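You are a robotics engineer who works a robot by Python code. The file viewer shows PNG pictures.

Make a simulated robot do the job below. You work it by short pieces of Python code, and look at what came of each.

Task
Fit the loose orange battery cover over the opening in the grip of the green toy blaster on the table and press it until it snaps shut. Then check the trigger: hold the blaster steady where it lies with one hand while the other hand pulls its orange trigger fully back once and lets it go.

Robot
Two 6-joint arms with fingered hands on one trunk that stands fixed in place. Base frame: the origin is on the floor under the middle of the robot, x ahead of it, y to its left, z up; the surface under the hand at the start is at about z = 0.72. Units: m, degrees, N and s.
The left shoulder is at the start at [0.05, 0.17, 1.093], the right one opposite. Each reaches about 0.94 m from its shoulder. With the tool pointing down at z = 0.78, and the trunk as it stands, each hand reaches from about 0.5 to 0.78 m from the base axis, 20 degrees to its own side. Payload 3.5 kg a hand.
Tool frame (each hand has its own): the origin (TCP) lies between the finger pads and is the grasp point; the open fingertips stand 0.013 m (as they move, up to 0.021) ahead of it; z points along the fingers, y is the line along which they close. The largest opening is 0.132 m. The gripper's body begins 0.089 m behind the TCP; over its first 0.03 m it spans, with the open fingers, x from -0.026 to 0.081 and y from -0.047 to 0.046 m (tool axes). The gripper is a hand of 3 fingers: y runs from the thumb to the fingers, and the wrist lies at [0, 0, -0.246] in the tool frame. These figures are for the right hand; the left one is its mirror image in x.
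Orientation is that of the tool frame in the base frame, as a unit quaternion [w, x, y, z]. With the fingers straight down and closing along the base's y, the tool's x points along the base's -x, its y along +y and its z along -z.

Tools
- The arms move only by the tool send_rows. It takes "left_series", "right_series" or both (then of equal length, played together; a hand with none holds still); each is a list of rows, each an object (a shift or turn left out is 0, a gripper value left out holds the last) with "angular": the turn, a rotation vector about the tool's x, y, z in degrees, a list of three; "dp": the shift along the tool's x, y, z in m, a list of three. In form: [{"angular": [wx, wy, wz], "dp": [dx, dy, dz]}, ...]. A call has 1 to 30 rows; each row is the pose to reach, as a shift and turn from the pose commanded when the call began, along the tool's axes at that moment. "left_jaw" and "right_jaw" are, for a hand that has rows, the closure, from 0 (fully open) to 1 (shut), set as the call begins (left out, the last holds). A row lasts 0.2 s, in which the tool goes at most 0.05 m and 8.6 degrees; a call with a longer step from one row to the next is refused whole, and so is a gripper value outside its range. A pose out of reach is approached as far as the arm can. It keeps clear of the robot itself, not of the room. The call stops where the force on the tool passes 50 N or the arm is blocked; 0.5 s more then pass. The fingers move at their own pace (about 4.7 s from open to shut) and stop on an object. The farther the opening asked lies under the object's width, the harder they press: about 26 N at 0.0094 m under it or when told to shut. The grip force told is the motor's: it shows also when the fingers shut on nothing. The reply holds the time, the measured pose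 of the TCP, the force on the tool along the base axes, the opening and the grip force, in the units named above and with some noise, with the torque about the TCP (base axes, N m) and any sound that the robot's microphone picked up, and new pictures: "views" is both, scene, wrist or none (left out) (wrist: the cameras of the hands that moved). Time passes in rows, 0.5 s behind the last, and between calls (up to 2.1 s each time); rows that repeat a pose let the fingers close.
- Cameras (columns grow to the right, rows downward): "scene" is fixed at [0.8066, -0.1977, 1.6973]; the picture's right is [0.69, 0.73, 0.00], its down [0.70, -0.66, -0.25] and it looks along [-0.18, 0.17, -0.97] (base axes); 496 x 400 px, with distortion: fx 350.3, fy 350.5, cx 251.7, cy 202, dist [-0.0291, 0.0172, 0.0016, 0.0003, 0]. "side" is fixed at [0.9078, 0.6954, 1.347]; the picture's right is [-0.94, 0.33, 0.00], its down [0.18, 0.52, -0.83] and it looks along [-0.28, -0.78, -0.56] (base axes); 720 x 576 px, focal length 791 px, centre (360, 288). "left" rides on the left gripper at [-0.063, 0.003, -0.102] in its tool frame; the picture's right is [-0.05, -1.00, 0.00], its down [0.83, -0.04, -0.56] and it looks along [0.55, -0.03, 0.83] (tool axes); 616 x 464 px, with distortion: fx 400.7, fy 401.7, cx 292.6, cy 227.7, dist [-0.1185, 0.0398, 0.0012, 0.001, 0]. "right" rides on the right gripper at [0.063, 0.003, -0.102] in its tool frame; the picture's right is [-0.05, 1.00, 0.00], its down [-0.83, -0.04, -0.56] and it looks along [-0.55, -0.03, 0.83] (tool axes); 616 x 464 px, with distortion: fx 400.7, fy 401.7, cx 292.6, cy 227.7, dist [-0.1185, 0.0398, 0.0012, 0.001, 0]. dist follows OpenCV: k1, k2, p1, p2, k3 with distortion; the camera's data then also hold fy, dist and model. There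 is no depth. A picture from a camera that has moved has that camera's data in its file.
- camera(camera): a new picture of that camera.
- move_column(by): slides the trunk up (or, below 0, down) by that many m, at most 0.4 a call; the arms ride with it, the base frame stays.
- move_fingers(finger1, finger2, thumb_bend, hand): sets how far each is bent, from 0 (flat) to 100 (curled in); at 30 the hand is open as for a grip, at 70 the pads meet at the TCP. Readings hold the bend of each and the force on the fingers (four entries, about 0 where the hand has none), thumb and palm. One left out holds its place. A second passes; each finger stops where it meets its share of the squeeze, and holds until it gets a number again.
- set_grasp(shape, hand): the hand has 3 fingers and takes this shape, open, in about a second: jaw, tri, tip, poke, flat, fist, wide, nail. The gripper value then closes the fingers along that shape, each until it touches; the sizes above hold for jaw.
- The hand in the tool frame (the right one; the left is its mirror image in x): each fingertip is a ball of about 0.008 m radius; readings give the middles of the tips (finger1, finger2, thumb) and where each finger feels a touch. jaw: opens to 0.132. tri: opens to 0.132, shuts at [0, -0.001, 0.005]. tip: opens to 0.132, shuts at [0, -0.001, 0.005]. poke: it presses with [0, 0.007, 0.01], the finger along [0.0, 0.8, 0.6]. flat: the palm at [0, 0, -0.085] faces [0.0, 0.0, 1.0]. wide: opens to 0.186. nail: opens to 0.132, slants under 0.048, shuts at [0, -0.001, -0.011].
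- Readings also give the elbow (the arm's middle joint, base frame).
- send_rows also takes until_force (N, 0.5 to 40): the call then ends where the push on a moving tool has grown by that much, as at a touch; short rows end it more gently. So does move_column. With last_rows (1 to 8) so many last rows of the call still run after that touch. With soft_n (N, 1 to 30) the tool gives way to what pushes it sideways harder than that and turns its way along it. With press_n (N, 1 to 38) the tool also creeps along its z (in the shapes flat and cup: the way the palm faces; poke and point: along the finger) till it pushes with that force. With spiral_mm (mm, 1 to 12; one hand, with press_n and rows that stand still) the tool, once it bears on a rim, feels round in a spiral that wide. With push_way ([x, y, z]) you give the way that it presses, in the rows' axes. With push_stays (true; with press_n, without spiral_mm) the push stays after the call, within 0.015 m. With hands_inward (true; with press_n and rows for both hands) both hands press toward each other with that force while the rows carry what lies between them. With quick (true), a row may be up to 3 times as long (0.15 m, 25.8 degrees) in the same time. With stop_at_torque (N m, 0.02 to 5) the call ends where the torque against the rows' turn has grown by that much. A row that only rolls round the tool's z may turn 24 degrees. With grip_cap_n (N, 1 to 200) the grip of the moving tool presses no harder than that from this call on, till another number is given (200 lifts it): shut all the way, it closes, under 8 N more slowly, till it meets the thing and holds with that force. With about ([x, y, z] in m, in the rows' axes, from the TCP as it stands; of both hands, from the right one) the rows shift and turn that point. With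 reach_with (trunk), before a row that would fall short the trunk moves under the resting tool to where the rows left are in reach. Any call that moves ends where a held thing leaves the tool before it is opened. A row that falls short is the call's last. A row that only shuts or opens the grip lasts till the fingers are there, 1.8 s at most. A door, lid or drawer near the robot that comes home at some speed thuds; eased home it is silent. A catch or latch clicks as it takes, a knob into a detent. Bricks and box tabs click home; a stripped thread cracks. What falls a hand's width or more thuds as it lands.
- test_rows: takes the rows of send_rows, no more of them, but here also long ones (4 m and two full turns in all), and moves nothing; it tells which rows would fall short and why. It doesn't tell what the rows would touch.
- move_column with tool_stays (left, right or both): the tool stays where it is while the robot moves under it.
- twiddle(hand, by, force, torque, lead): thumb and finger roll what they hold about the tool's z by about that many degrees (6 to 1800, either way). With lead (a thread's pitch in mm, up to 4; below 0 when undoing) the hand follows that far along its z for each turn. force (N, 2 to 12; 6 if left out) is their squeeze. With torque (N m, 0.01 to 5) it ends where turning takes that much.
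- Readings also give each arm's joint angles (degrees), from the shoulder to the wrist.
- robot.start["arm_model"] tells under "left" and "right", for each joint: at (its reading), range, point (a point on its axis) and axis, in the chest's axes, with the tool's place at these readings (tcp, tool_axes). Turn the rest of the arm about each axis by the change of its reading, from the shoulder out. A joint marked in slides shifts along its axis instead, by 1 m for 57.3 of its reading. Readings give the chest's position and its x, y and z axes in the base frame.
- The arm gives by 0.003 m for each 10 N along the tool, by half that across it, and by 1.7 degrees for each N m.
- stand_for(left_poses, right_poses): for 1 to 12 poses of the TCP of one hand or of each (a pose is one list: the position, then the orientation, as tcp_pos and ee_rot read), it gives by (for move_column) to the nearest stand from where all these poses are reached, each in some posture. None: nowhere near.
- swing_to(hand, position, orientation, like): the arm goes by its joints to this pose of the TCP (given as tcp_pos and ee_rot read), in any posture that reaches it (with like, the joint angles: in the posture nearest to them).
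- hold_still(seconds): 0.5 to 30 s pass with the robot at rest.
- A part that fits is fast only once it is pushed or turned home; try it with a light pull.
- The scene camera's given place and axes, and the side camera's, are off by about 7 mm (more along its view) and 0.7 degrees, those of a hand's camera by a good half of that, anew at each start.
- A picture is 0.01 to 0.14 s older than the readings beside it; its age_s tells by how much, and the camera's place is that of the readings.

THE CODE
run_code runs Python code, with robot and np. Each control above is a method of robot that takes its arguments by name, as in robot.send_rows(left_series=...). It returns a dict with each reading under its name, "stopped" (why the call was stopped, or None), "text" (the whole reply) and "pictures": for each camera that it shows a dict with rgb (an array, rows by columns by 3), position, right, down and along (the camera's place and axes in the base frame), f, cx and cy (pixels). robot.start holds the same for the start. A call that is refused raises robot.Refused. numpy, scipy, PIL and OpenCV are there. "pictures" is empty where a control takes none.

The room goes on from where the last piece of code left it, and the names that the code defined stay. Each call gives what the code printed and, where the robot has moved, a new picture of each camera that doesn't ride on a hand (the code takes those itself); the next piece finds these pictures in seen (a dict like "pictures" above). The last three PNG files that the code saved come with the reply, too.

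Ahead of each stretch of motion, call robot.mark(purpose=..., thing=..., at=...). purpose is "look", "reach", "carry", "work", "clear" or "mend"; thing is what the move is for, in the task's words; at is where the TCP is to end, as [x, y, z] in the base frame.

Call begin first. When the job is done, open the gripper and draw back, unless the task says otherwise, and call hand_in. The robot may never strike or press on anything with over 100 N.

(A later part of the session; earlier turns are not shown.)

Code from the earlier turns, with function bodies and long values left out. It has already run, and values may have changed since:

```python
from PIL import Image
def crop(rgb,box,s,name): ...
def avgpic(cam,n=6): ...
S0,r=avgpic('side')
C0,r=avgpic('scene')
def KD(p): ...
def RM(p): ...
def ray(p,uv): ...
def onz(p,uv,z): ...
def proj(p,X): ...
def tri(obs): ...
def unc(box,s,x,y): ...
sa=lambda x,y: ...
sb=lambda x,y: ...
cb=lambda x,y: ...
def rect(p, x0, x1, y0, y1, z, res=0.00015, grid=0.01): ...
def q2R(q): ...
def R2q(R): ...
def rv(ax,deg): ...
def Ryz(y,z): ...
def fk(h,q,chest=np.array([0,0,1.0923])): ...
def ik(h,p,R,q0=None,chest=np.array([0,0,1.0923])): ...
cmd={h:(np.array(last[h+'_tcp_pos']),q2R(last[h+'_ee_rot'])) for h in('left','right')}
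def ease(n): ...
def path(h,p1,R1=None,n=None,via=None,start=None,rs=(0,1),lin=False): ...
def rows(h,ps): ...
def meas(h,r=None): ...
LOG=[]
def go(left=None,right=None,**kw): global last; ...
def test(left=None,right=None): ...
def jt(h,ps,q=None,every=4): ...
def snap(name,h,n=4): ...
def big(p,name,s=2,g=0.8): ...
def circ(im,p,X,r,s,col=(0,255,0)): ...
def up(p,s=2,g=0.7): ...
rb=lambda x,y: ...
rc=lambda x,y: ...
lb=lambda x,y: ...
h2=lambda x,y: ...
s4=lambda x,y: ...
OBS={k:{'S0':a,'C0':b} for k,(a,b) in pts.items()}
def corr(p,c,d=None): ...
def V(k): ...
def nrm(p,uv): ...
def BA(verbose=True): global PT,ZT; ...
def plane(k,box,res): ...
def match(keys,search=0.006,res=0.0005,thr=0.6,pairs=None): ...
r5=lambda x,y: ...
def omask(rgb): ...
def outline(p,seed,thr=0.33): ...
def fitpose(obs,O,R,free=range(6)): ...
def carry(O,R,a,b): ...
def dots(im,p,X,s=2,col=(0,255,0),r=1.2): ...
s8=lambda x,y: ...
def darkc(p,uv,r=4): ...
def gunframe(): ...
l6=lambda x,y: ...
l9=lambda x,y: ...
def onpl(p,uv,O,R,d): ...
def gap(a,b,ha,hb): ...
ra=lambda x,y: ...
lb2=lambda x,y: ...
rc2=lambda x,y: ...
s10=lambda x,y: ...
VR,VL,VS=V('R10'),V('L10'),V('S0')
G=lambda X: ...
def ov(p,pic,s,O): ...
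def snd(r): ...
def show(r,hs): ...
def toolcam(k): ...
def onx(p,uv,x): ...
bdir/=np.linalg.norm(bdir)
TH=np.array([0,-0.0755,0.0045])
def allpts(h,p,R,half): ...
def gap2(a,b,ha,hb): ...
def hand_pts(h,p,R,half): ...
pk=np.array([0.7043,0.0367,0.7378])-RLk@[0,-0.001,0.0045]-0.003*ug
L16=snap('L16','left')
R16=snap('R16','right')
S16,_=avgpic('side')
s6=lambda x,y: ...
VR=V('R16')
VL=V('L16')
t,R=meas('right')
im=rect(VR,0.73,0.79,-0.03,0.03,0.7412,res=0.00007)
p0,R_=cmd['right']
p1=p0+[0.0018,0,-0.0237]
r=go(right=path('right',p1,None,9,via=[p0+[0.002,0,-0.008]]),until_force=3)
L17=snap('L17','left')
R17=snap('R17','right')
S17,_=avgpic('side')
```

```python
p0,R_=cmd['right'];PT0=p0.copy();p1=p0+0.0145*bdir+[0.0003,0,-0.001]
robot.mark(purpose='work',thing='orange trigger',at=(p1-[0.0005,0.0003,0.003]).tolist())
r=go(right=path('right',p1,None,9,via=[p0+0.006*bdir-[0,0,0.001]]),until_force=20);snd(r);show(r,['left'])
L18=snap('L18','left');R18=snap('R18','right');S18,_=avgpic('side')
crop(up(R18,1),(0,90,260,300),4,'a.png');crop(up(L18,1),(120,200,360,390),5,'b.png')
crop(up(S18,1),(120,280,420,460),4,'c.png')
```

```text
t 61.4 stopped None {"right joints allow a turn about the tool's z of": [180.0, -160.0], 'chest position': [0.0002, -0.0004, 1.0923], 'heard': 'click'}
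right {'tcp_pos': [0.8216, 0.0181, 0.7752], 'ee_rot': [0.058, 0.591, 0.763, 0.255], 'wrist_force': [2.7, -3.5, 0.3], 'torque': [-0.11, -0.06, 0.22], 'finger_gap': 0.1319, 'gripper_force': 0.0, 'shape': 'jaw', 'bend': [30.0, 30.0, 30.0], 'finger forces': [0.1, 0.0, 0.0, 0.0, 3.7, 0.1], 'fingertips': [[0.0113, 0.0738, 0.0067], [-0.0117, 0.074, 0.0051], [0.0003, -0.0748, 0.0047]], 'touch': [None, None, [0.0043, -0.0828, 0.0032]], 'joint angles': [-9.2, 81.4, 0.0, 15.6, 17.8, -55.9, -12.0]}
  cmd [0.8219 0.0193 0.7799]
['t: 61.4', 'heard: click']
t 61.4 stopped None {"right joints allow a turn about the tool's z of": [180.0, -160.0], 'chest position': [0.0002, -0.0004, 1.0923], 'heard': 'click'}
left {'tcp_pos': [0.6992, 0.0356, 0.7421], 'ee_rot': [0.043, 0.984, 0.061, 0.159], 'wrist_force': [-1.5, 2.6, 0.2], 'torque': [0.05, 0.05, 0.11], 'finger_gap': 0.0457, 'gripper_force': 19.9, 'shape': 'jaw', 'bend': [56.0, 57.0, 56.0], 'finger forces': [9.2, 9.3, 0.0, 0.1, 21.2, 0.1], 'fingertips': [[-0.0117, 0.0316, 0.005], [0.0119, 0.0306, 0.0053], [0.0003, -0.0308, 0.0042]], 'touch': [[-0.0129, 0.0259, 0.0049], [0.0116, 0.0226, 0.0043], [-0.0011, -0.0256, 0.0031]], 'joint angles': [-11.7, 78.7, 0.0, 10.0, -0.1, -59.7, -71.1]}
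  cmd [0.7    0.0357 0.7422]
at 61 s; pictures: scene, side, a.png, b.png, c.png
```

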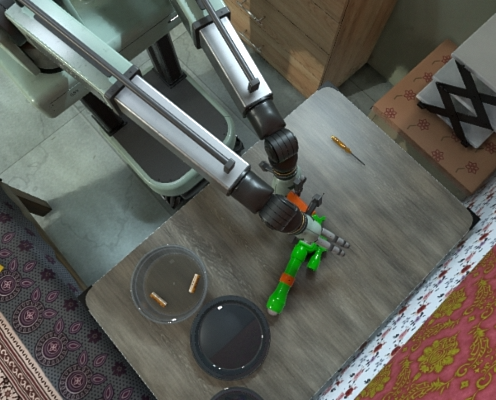

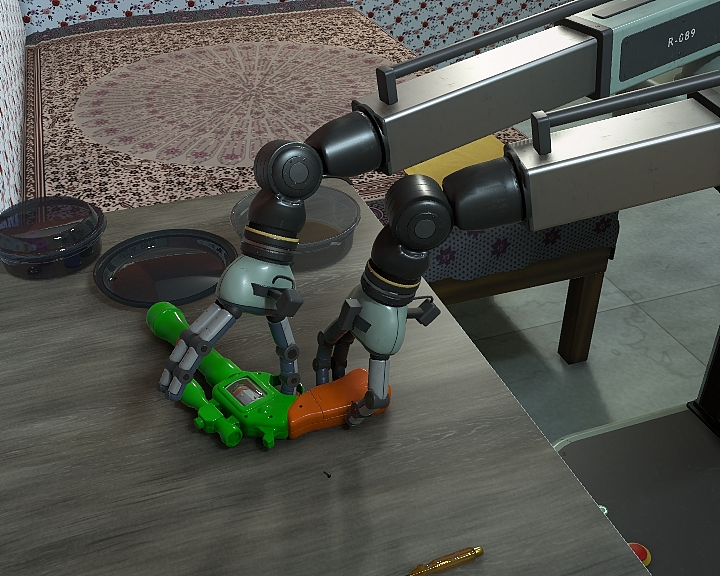

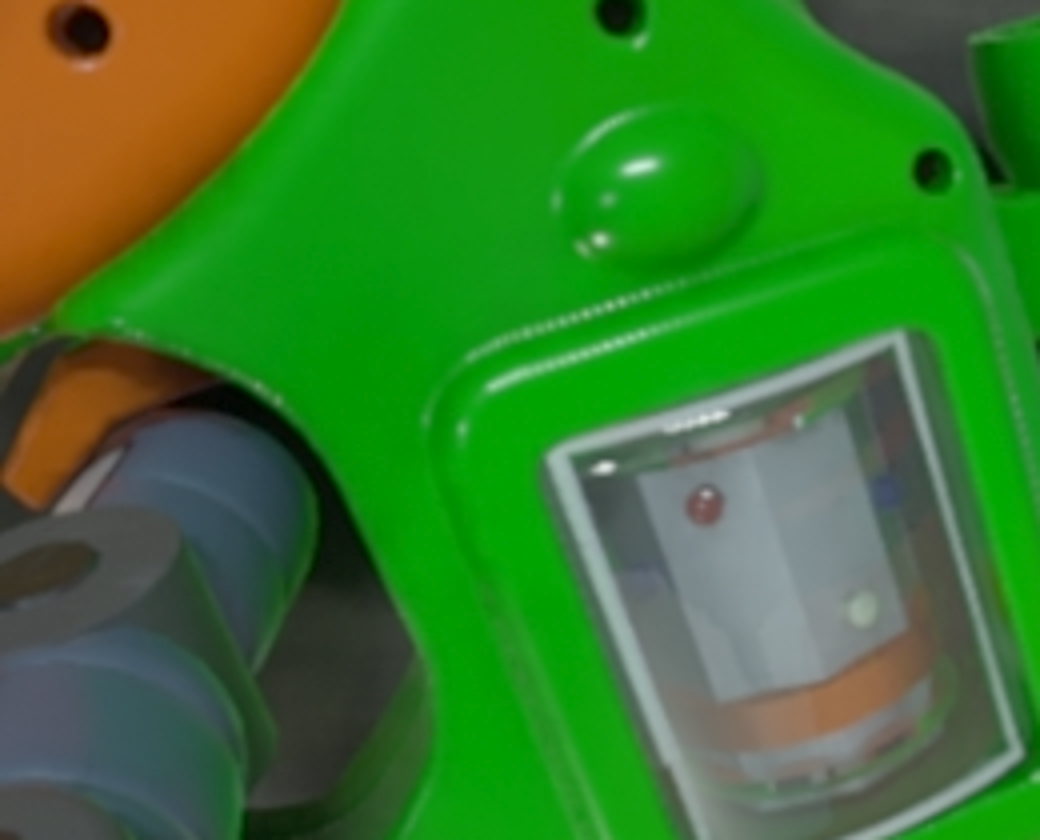

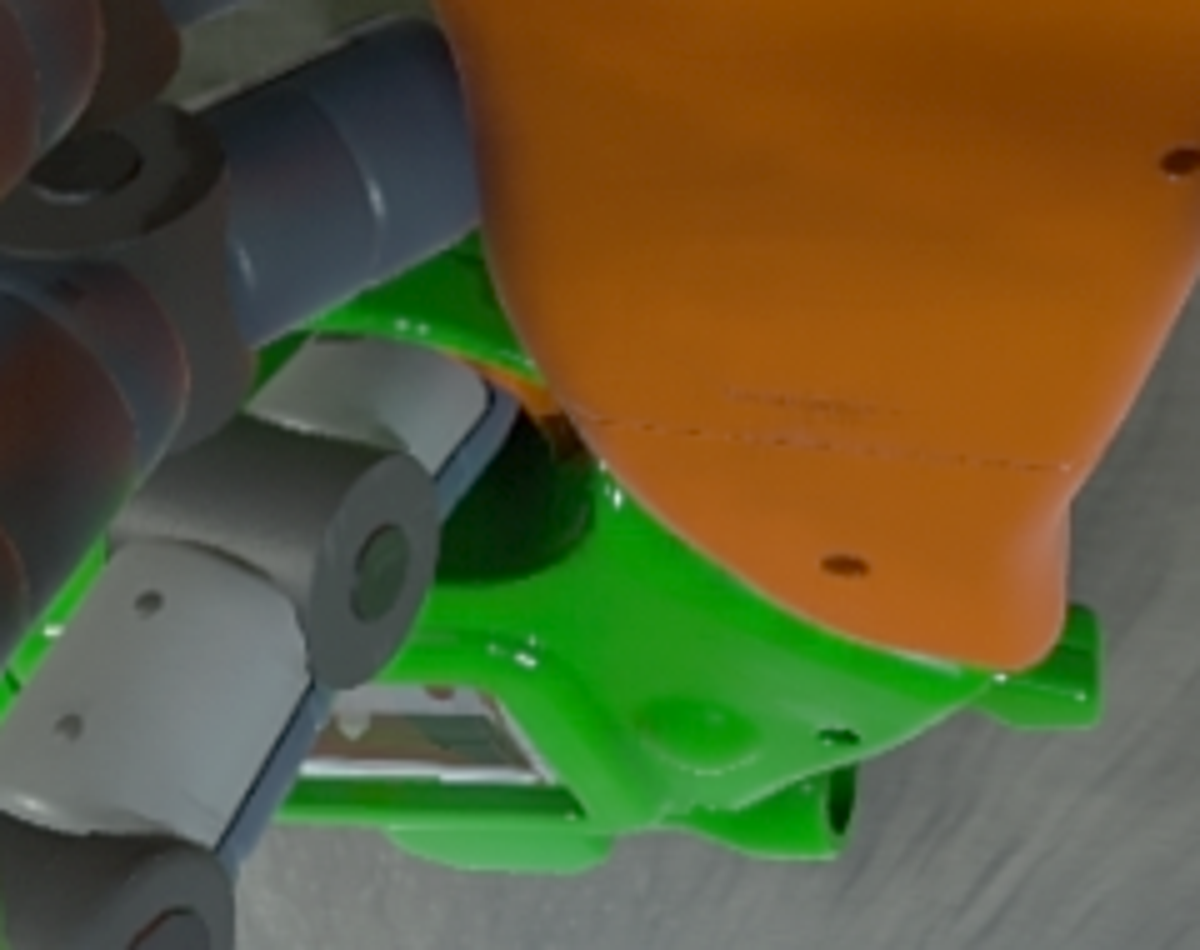

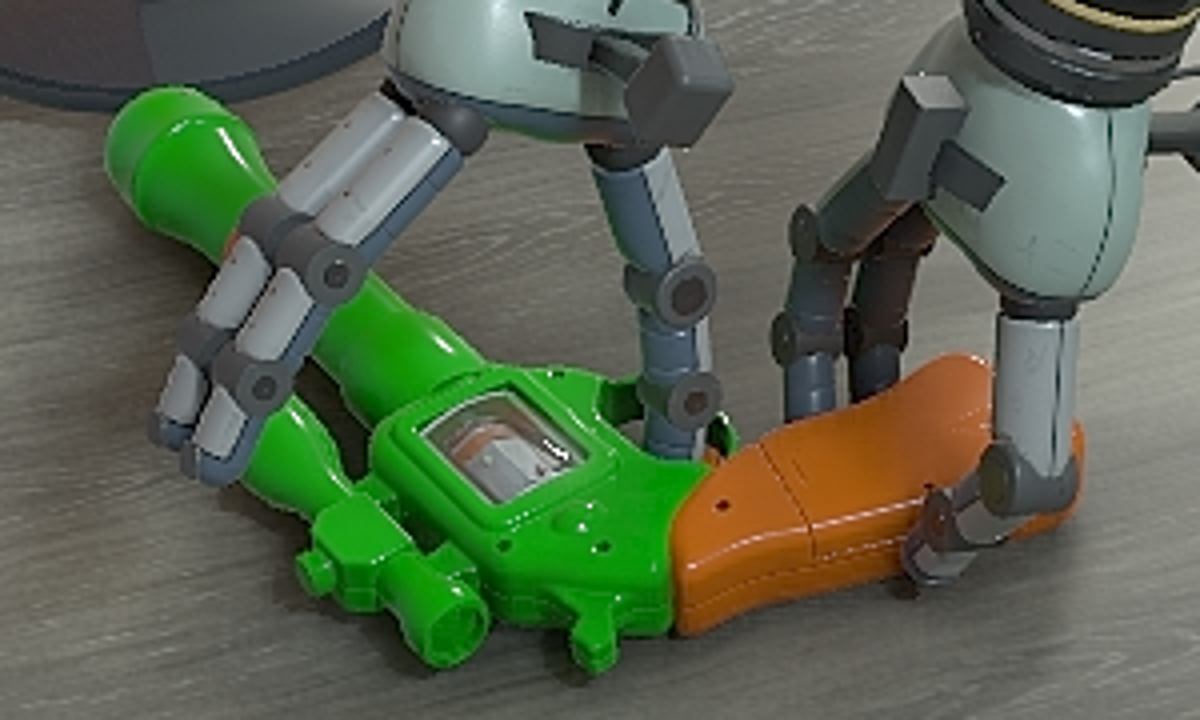

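```python
p0,R_=cmd['right'];p1=p0+0.003*np.array([-0.2,0.98,0])
r=go(right=path('right',p1,None,3),until_force=15);snd(r);show(r,['left'])
L19=snap('L19','left');R19=snap('R19','right')
ims=[]
for k,q in(('R16',h2(57,125)),('R18',(20.5,97.5)),('R19',None)):
    p=V(k)
    if q is None: q=proj(p,H)[0];q=darkc(p,q,12)
    H=onz(p,darkc(p,q,10),0.7515);print(k,H)
    ims.append(rect(p,H[0]-0.012,H[0]+0.03,H[1]-0.05,H[1]+0.008,0.7415,res=0.00008,grid=None))
im=np.hstack(ims)
for y in range(0,im.shape[0],25): im[y,::4]=255
Image.fromarray(im).save('a.png');crop(up(L19,1),(120,200,360,390),5,'b.png')
```

```text
t 62.5 stopped None {"right joints allow a turn about the tool's z of": [180.0, -160.0], 'chest position': [0.0001, -0.0004, 1.0923]}
right {'tcp_pos': [0.8198, 0.0203, 0.777], 'ee_rot': [0.06, 0.588, 0.765, 0.255], 'wrist_force': [4.2, -5.1, -0.4], 'torque': [-0.23, -0.16, 0.43], 'finger_gap': 0.1313, 'gripper_force': 0.0, 'shape': 'jaw', 'bend': [30.0, 30.0, 30.0], 'finger forces': [0.0, 0.0, 0.0, 0.0, 6.5, 0.0], 'fingertips': [[0.0113, 0.0738, 0.0067], [-0.0117, 0.074, 0.0051], [0.0001, -0.0751, 0.0045]], 'touch': [None, None, [0.0051, -0.0834, 0.0022]], 'joint angles': [-9.5, 81.4, 0.0, 15.5, 17.6, -55.8, -12.1]}
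  cmd [0.8213 0.0223 0.7799]
['t: 62.5']
t 62.5 stopped None {"right joints allow a turn about the tool's z of": [180.0, -160.0], 'chest position': [0.0001, -0.0004, 1.0923]}
left {'tcp_pos': [0.7004, 0.0377, 0.7424], 'ee_rot': [0.042, 0.984, 0.063, 0.159], 'wrist_force': [-4.5, 4.2, -0.8], 'torque': [0.07, -0.01, 0.14], 'finger_gap': 0.0461, 'gripper_force': 20.5, 'shape': 'jaw', 'bend': [56.0, 57.0, 56.0], 'finger forces': [8.5, 8.9, 0.0, 0.0, 22.5, 0.1], 'fingertips': [[-0.0127, 0.0309, 0.0046], [0.0117, 0.0296, 0.0053], [0.0, -0.0323, 0.0044]], 'touch': [[-0.0127, 0.0256, 0.0036], [0.0117, 0.0238, 0.0042], [-0.0006, -0.0262, 0.0035]], 'joint angles': [-11.6, 78.7, 0.0, 10.0, -0.2, -59.8, -70.9]}
  cmd [0.7    0.0357 0.7422]
R16 [0.7526 0.0459 0.7515]
R18 [0.7531 0.0476 0.7515]
R19 [0.7525 0.0494 0.7515]
at 62 s; pictures: scene, side, a.png, b.png
```

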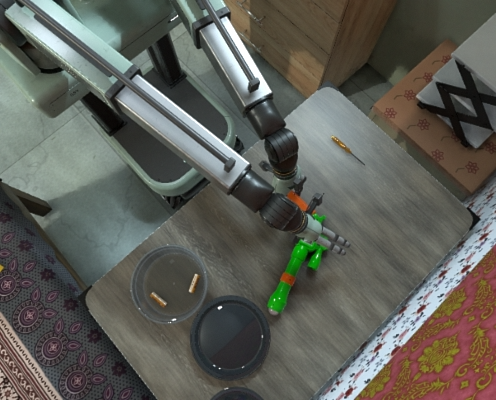

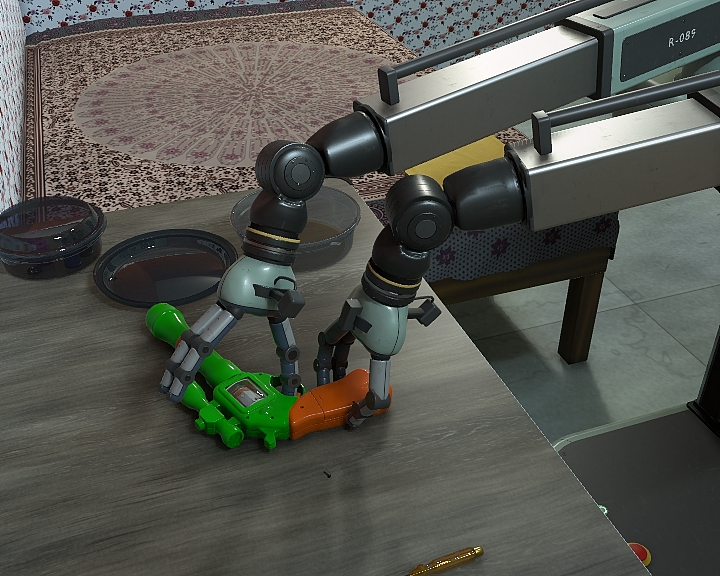

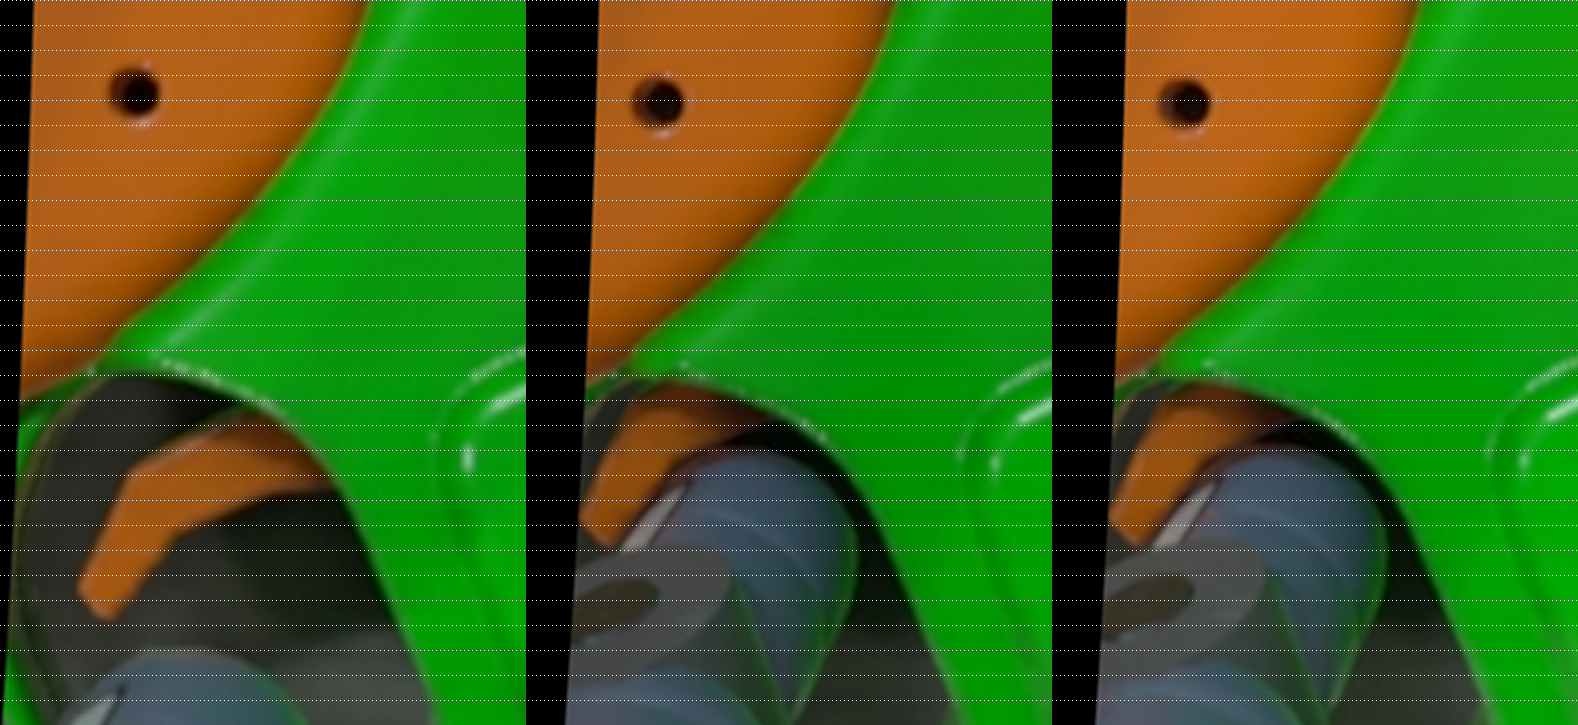

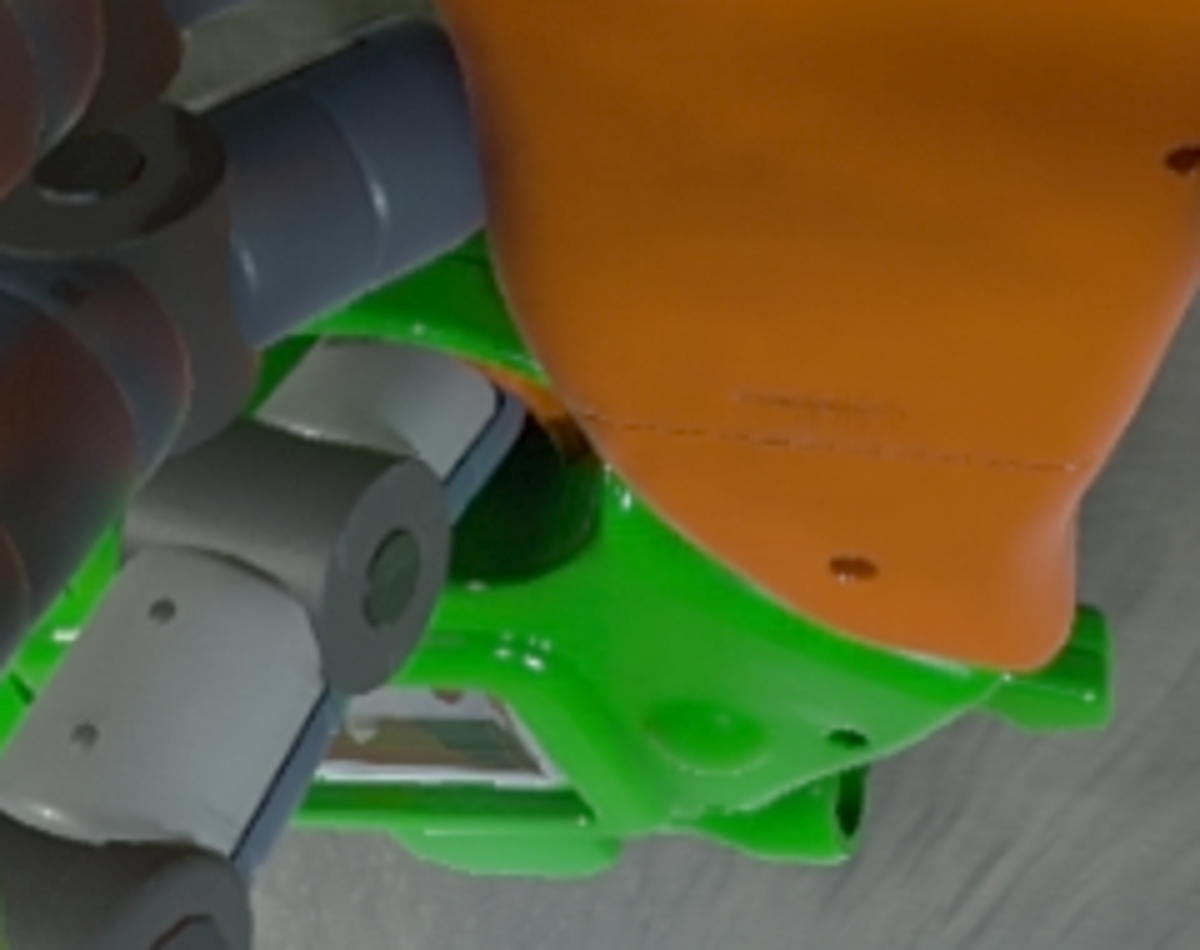

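```python
p0,R_=cmd['right'];pe=PT0+[0,0,0.04]
pr=[(p0+(PT0-p0)*s+[0,0,z],R_) for s,z in((.08,0),(.25,0),(.45,0),(.65,0),(.82,0),(.93,.001),(.97,.004),(1,.009),(1,.016),(1,.024),(1,.032),(1,.038),(1,.04))]
robot.mark(purpose='clear',thing='orange trigger',at=(pe-[0.0005,0.0003,0.003]).tolist())
r=go(right=pr);snd(r);show(r,['left'])
L20=snap('L20','left');R20=snap('R20','right')
Image.fromarray(up(R20)).save('a.png');Image.fromarray(up(L20)).save('b.png')
```

```text
t 65.4 stopped None {"right joints allow a turn about the tool's z of": [180.0, -160.0], 'chest position': [0.0002, -0.0004, 1.0923]}
right {'tcp_pos': [0.824, 0.0056, 0.8173], 'ee_rot': [0.056, 0.594, 0.761, 0.255], 'wrist_force': [-0.4, 0.8, 0.5], 'torque': [-0.01, 0.0, 0.03], 'finger_gap': 0.1319, 'gripper_force': 0.0, 'shape': 'jaw', 'bend': [30.0, 30.0, 30.0], 'finger forces': [0.1, 0.0, 0.1, 0.1, 0.1, 0.1], 'fingertips': [[0.0113, 0.0738, 0.0067], [-0.0117, 0.074, 0.0051], [0.0001, -0.0751, 0.0045]], 'joint angles': [-8.1, 84.8, 0.0, 15.3, 17.8, -59.5, -11.6]}
  cmd [0.8259 0.0055 0.8209]
['t: 65.4']
t 65.4 stopped None {"right joints allow a turn about the tool's z of": [180.0, -160.0], 'chest position': [0.0002, -0.0004, 1.0923]}
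left {'tcp_pos': [0.7005, 0.0368, 0.7429], 'ee_rot': [0.043, 0.984, 0.061, 0.16], 'wrist_force': [0.6, -0.2, -0.7], 'torque': [0.04, -0.01, 0.03], 'finger_gap': 0.0459, 'gripper_force': 20.3, 'shape': 'jaw', 'bend': [56.0, 57.0, 56.0], 'finger forces': [9.4, 10.9, 0.0, 0.0, 20.3, 0.0], 'fingertips': [[-0.0124, 0.0321, 0.0054], [0.0125, 0.0302, 0.0051], [-0.0008, -0.031, 0.0037]], 'touch': [[-0.013, 0.0264, 0.0036], [0.0117, 0.0242, 0.0043], [-0.0014, -0.0261, 0.0042]], 'joint angles': [-11.7, 78.7, 0.0, 10.1, -0.1, -59.7, -71.1]}
  cmd [0.7    0.0357 0.7422]
at 65 s; pictures: scene, side, a.png, b.png
```

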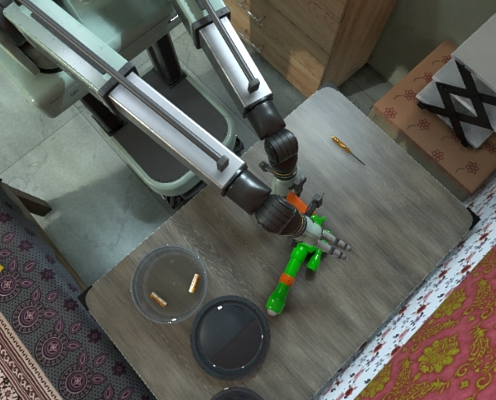

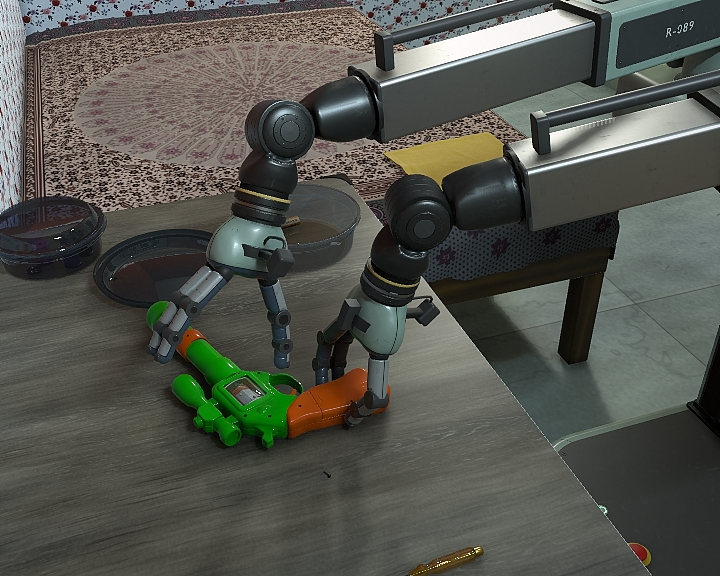

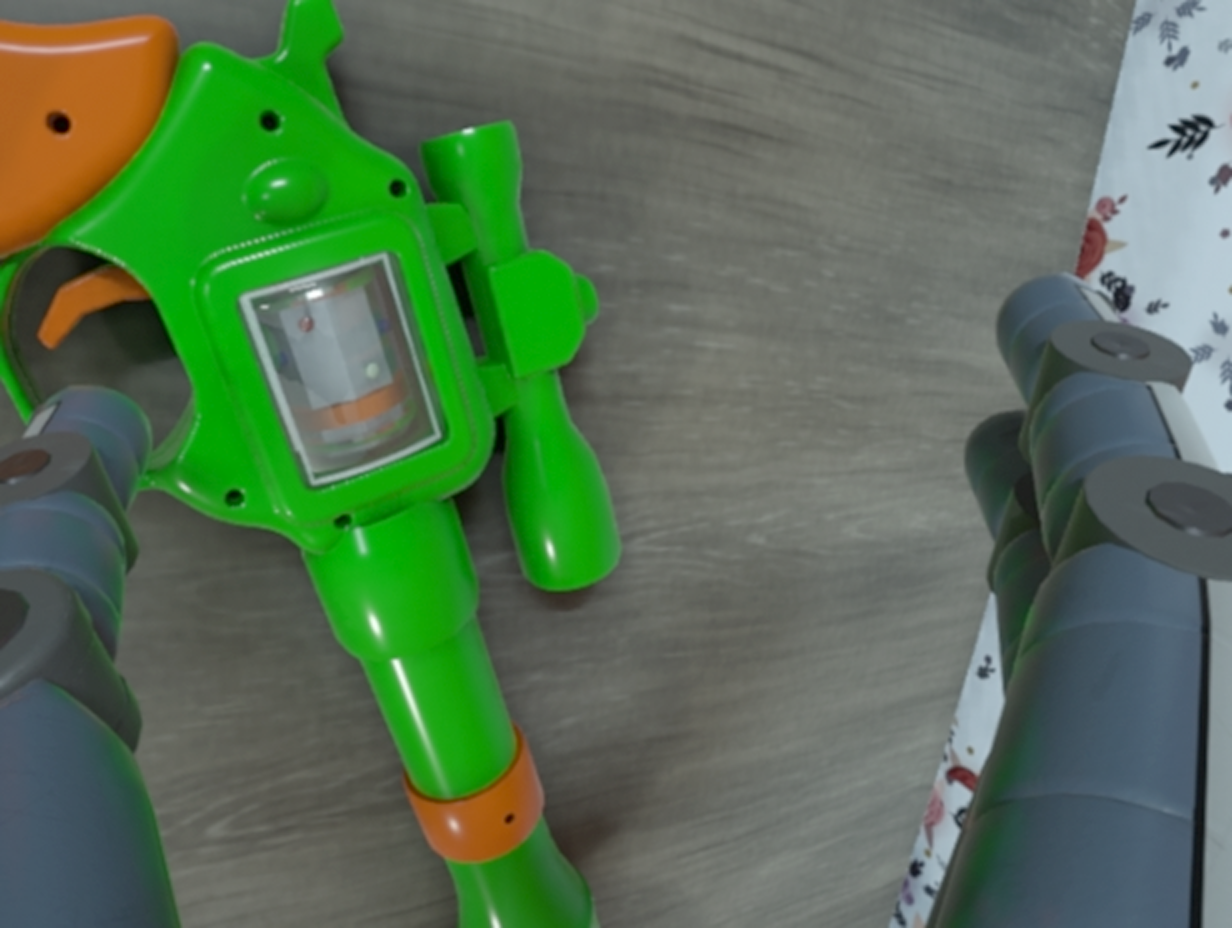

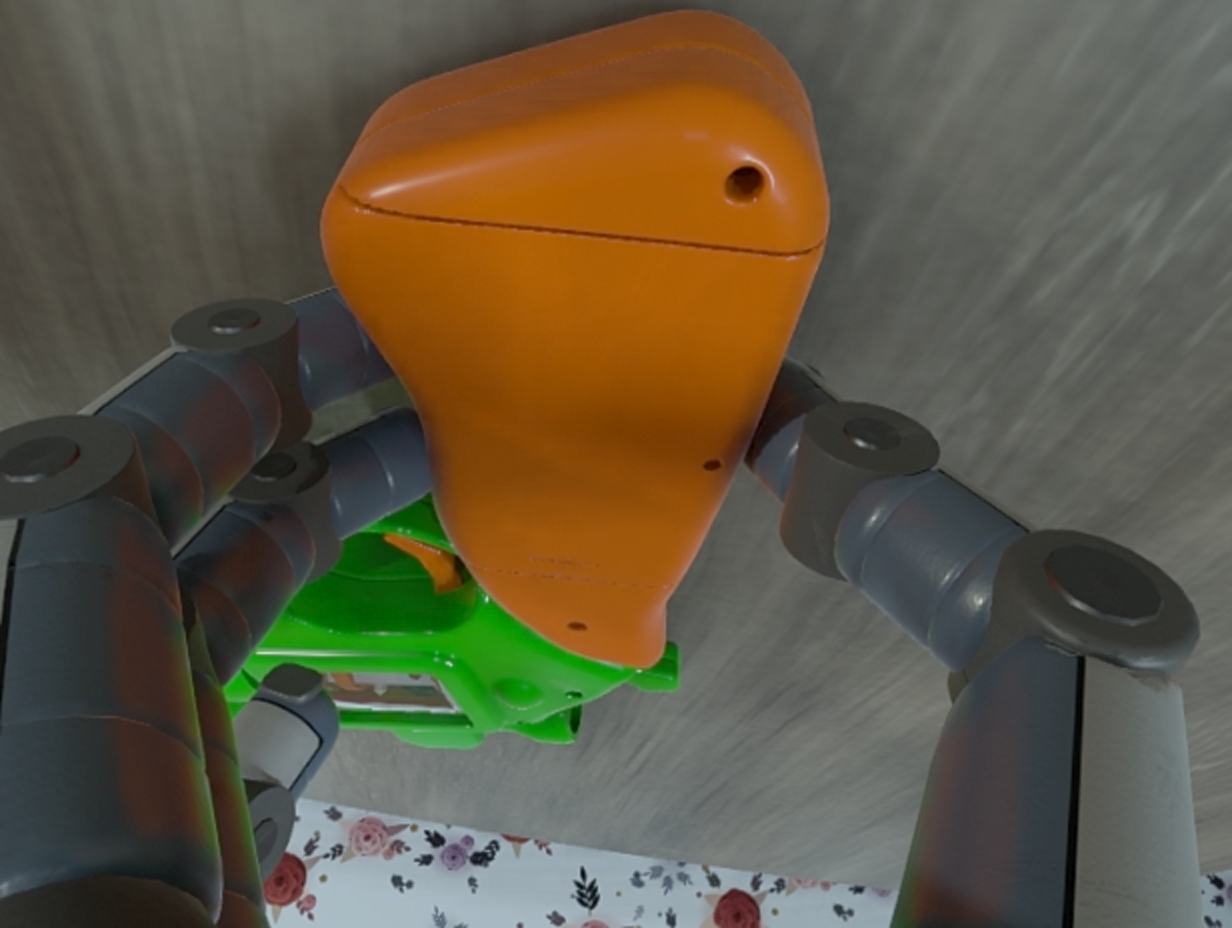

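```python
p0,R_=cmd['right'];q0,Q_=cmd['left']
pe=np.array([0.76,-0.15,0.93]);qe=np.array([0.66,0.14,0.90])
pr=path('right',pe,None,16,via=[p0+[0,-0.03,0.06]]);pr+=pr[-1:]*2
pl=[cmd['left']]*3+path('left',qe,None,15,via=[q0+[0,0,0.07],q0+[-0.01,0.01,0.12]])
txt=robot.test_rows(left_series=rows('left',pl),right_series=rows('right',pr))['text'];print(txt)
g=min(gap2(a_,b,min(.075,.031+.0028*i),.075) for i,(a_,b) in enumerate(zip(pl,pr)));print(g)
if 'every row is in reach' in txt and g[0]>0.01:
    robot.mark(purpose='clear',thing='green toy blaster',at=qe.tolist())
    r=go(pl,pr,left_jaw=0.0);snd(r)
    S21,_=avgpic('side');C21,_=avgpic('scene')
    crop(up(S21,1),(260,355,400,450),8,'a.png')
    Image.fromarray(np.hstack([C0['rgb'],C21['rgb']])).save('b.png')
    for k in('hole1','hole3','hole7'): print(k,onz(VS,darkc(S21,OBS[k]['S0'],3),PT[k][2])-onz(VS,darkc(S0,OBS[k]['S0'],3),PT[k][2]))
    print([(x['t'],x['heard']) for x in LOG if 'heard' in x])
```

```text
every row is in reach
left fingertips at the last pose, as now bent (base frame): [[0.654, 0.106, 0.895], [0.676, 0.111, 0.903], [0.658, 0.17, 0.893]]
right fingertips at the last pose, as now bent (base frame): [[0.823, -0.125, 0.957], [0.829, -0.148, 0.953], [0.695, -0.162, 0.889]]
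(0.031, (8, 3))
t 69.3 stopped None {"left joints allow a turn about the tool's z of": [90.0, -250.0], "right joints allow a turn about the tool's z of": [190.0, -150.0], 'chest position': [0.0, -0.0005, 1.0923]}
left {'tcp_pos': [0.6608, 0.1394, 0.9015], 'ee_rot': [0.044, 0.984, 0.061, 0.16], 'wrist_force': [0.0, -0.1, 0.0], 'torque': [0.04, -0.01, 0.03], 'finger_gap': 0.132, 'gripper_force': 0.1, 'shape': 'jaw', 'bend': [30.0, 30.0, 28.0], 'finger forces': [0.0, 0.0, 0.0, 0.0, 0.1, 0.0], 'fingertips': [[-0.0115, 0.0737, 0.0062], [0.0118, 0.0732, 0.0047], [0.0, -0.0761, 0.0041]], 'joint angles': [-1.5, 94.5, 0.0, 6.5, 3.5, -75.8, -81.7]}
  cmd [0.66 0.14 0.9 ]
right {'tcp_pos': [0.7582, -0.1514, 0.9275], 'ee_rot': [0.056, 0.594, 0.761, 0.255], 'wrist_force': [-0.5, -0.1, -0.3], 'torque': [-0.01, 0.03, 0.0], 'finger_gap': 0.1319, 'gripper_force': 0.0, 'shape': 'jaw', 'bend': [30.0, 30.0, 30.0], 'finger forces': [0.0, 0.0, 0.1, 0.0, 0.0, 0.0], 'fingertips': [[0.0113, 0.0738, 0.0067], [-0.0117, 0.074, 0.0051], [0.0001, -0.0751, 0.0045]], 'joint angles': [5.6, 94.4, 0.0, 11.3, 22.0, -73.2, -22.1]}
  cmd [ 0.76 -0.15  0.93]
['t: 69.3']
hole1 [-0.0011  0.0004  0.    ]
hole3 [-0.0004  0.0024  0.    ]
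hole7 [-0.0023 -0.0006  0.    ]
[(45.5, 'snap'), (61.4, 'click')]
at 69 s; pictures: scene, side, a.png, b.png
```

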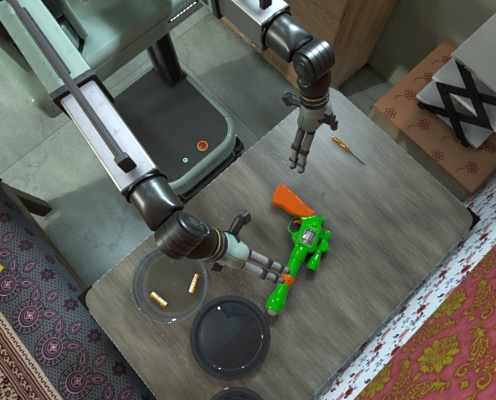

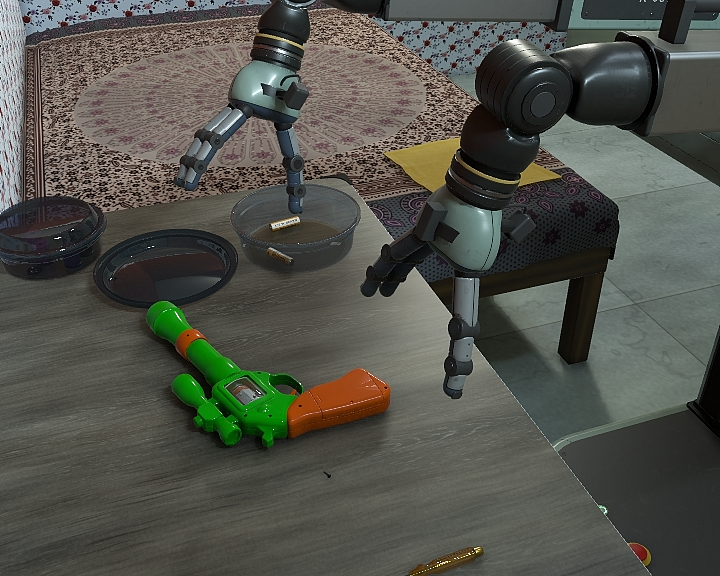

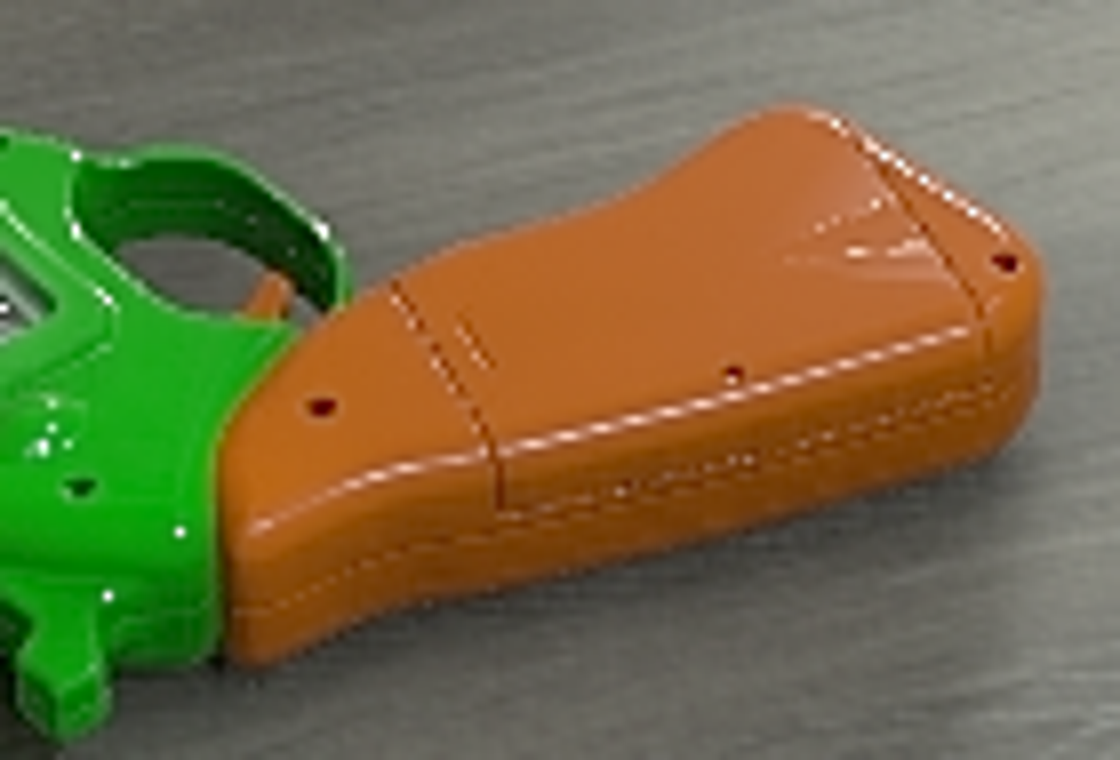

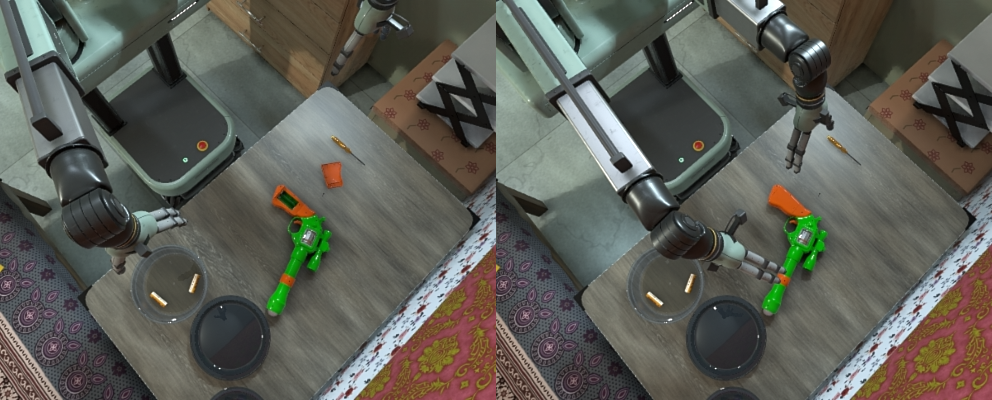

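Request:
hand_in()

```text
Handed in.
```

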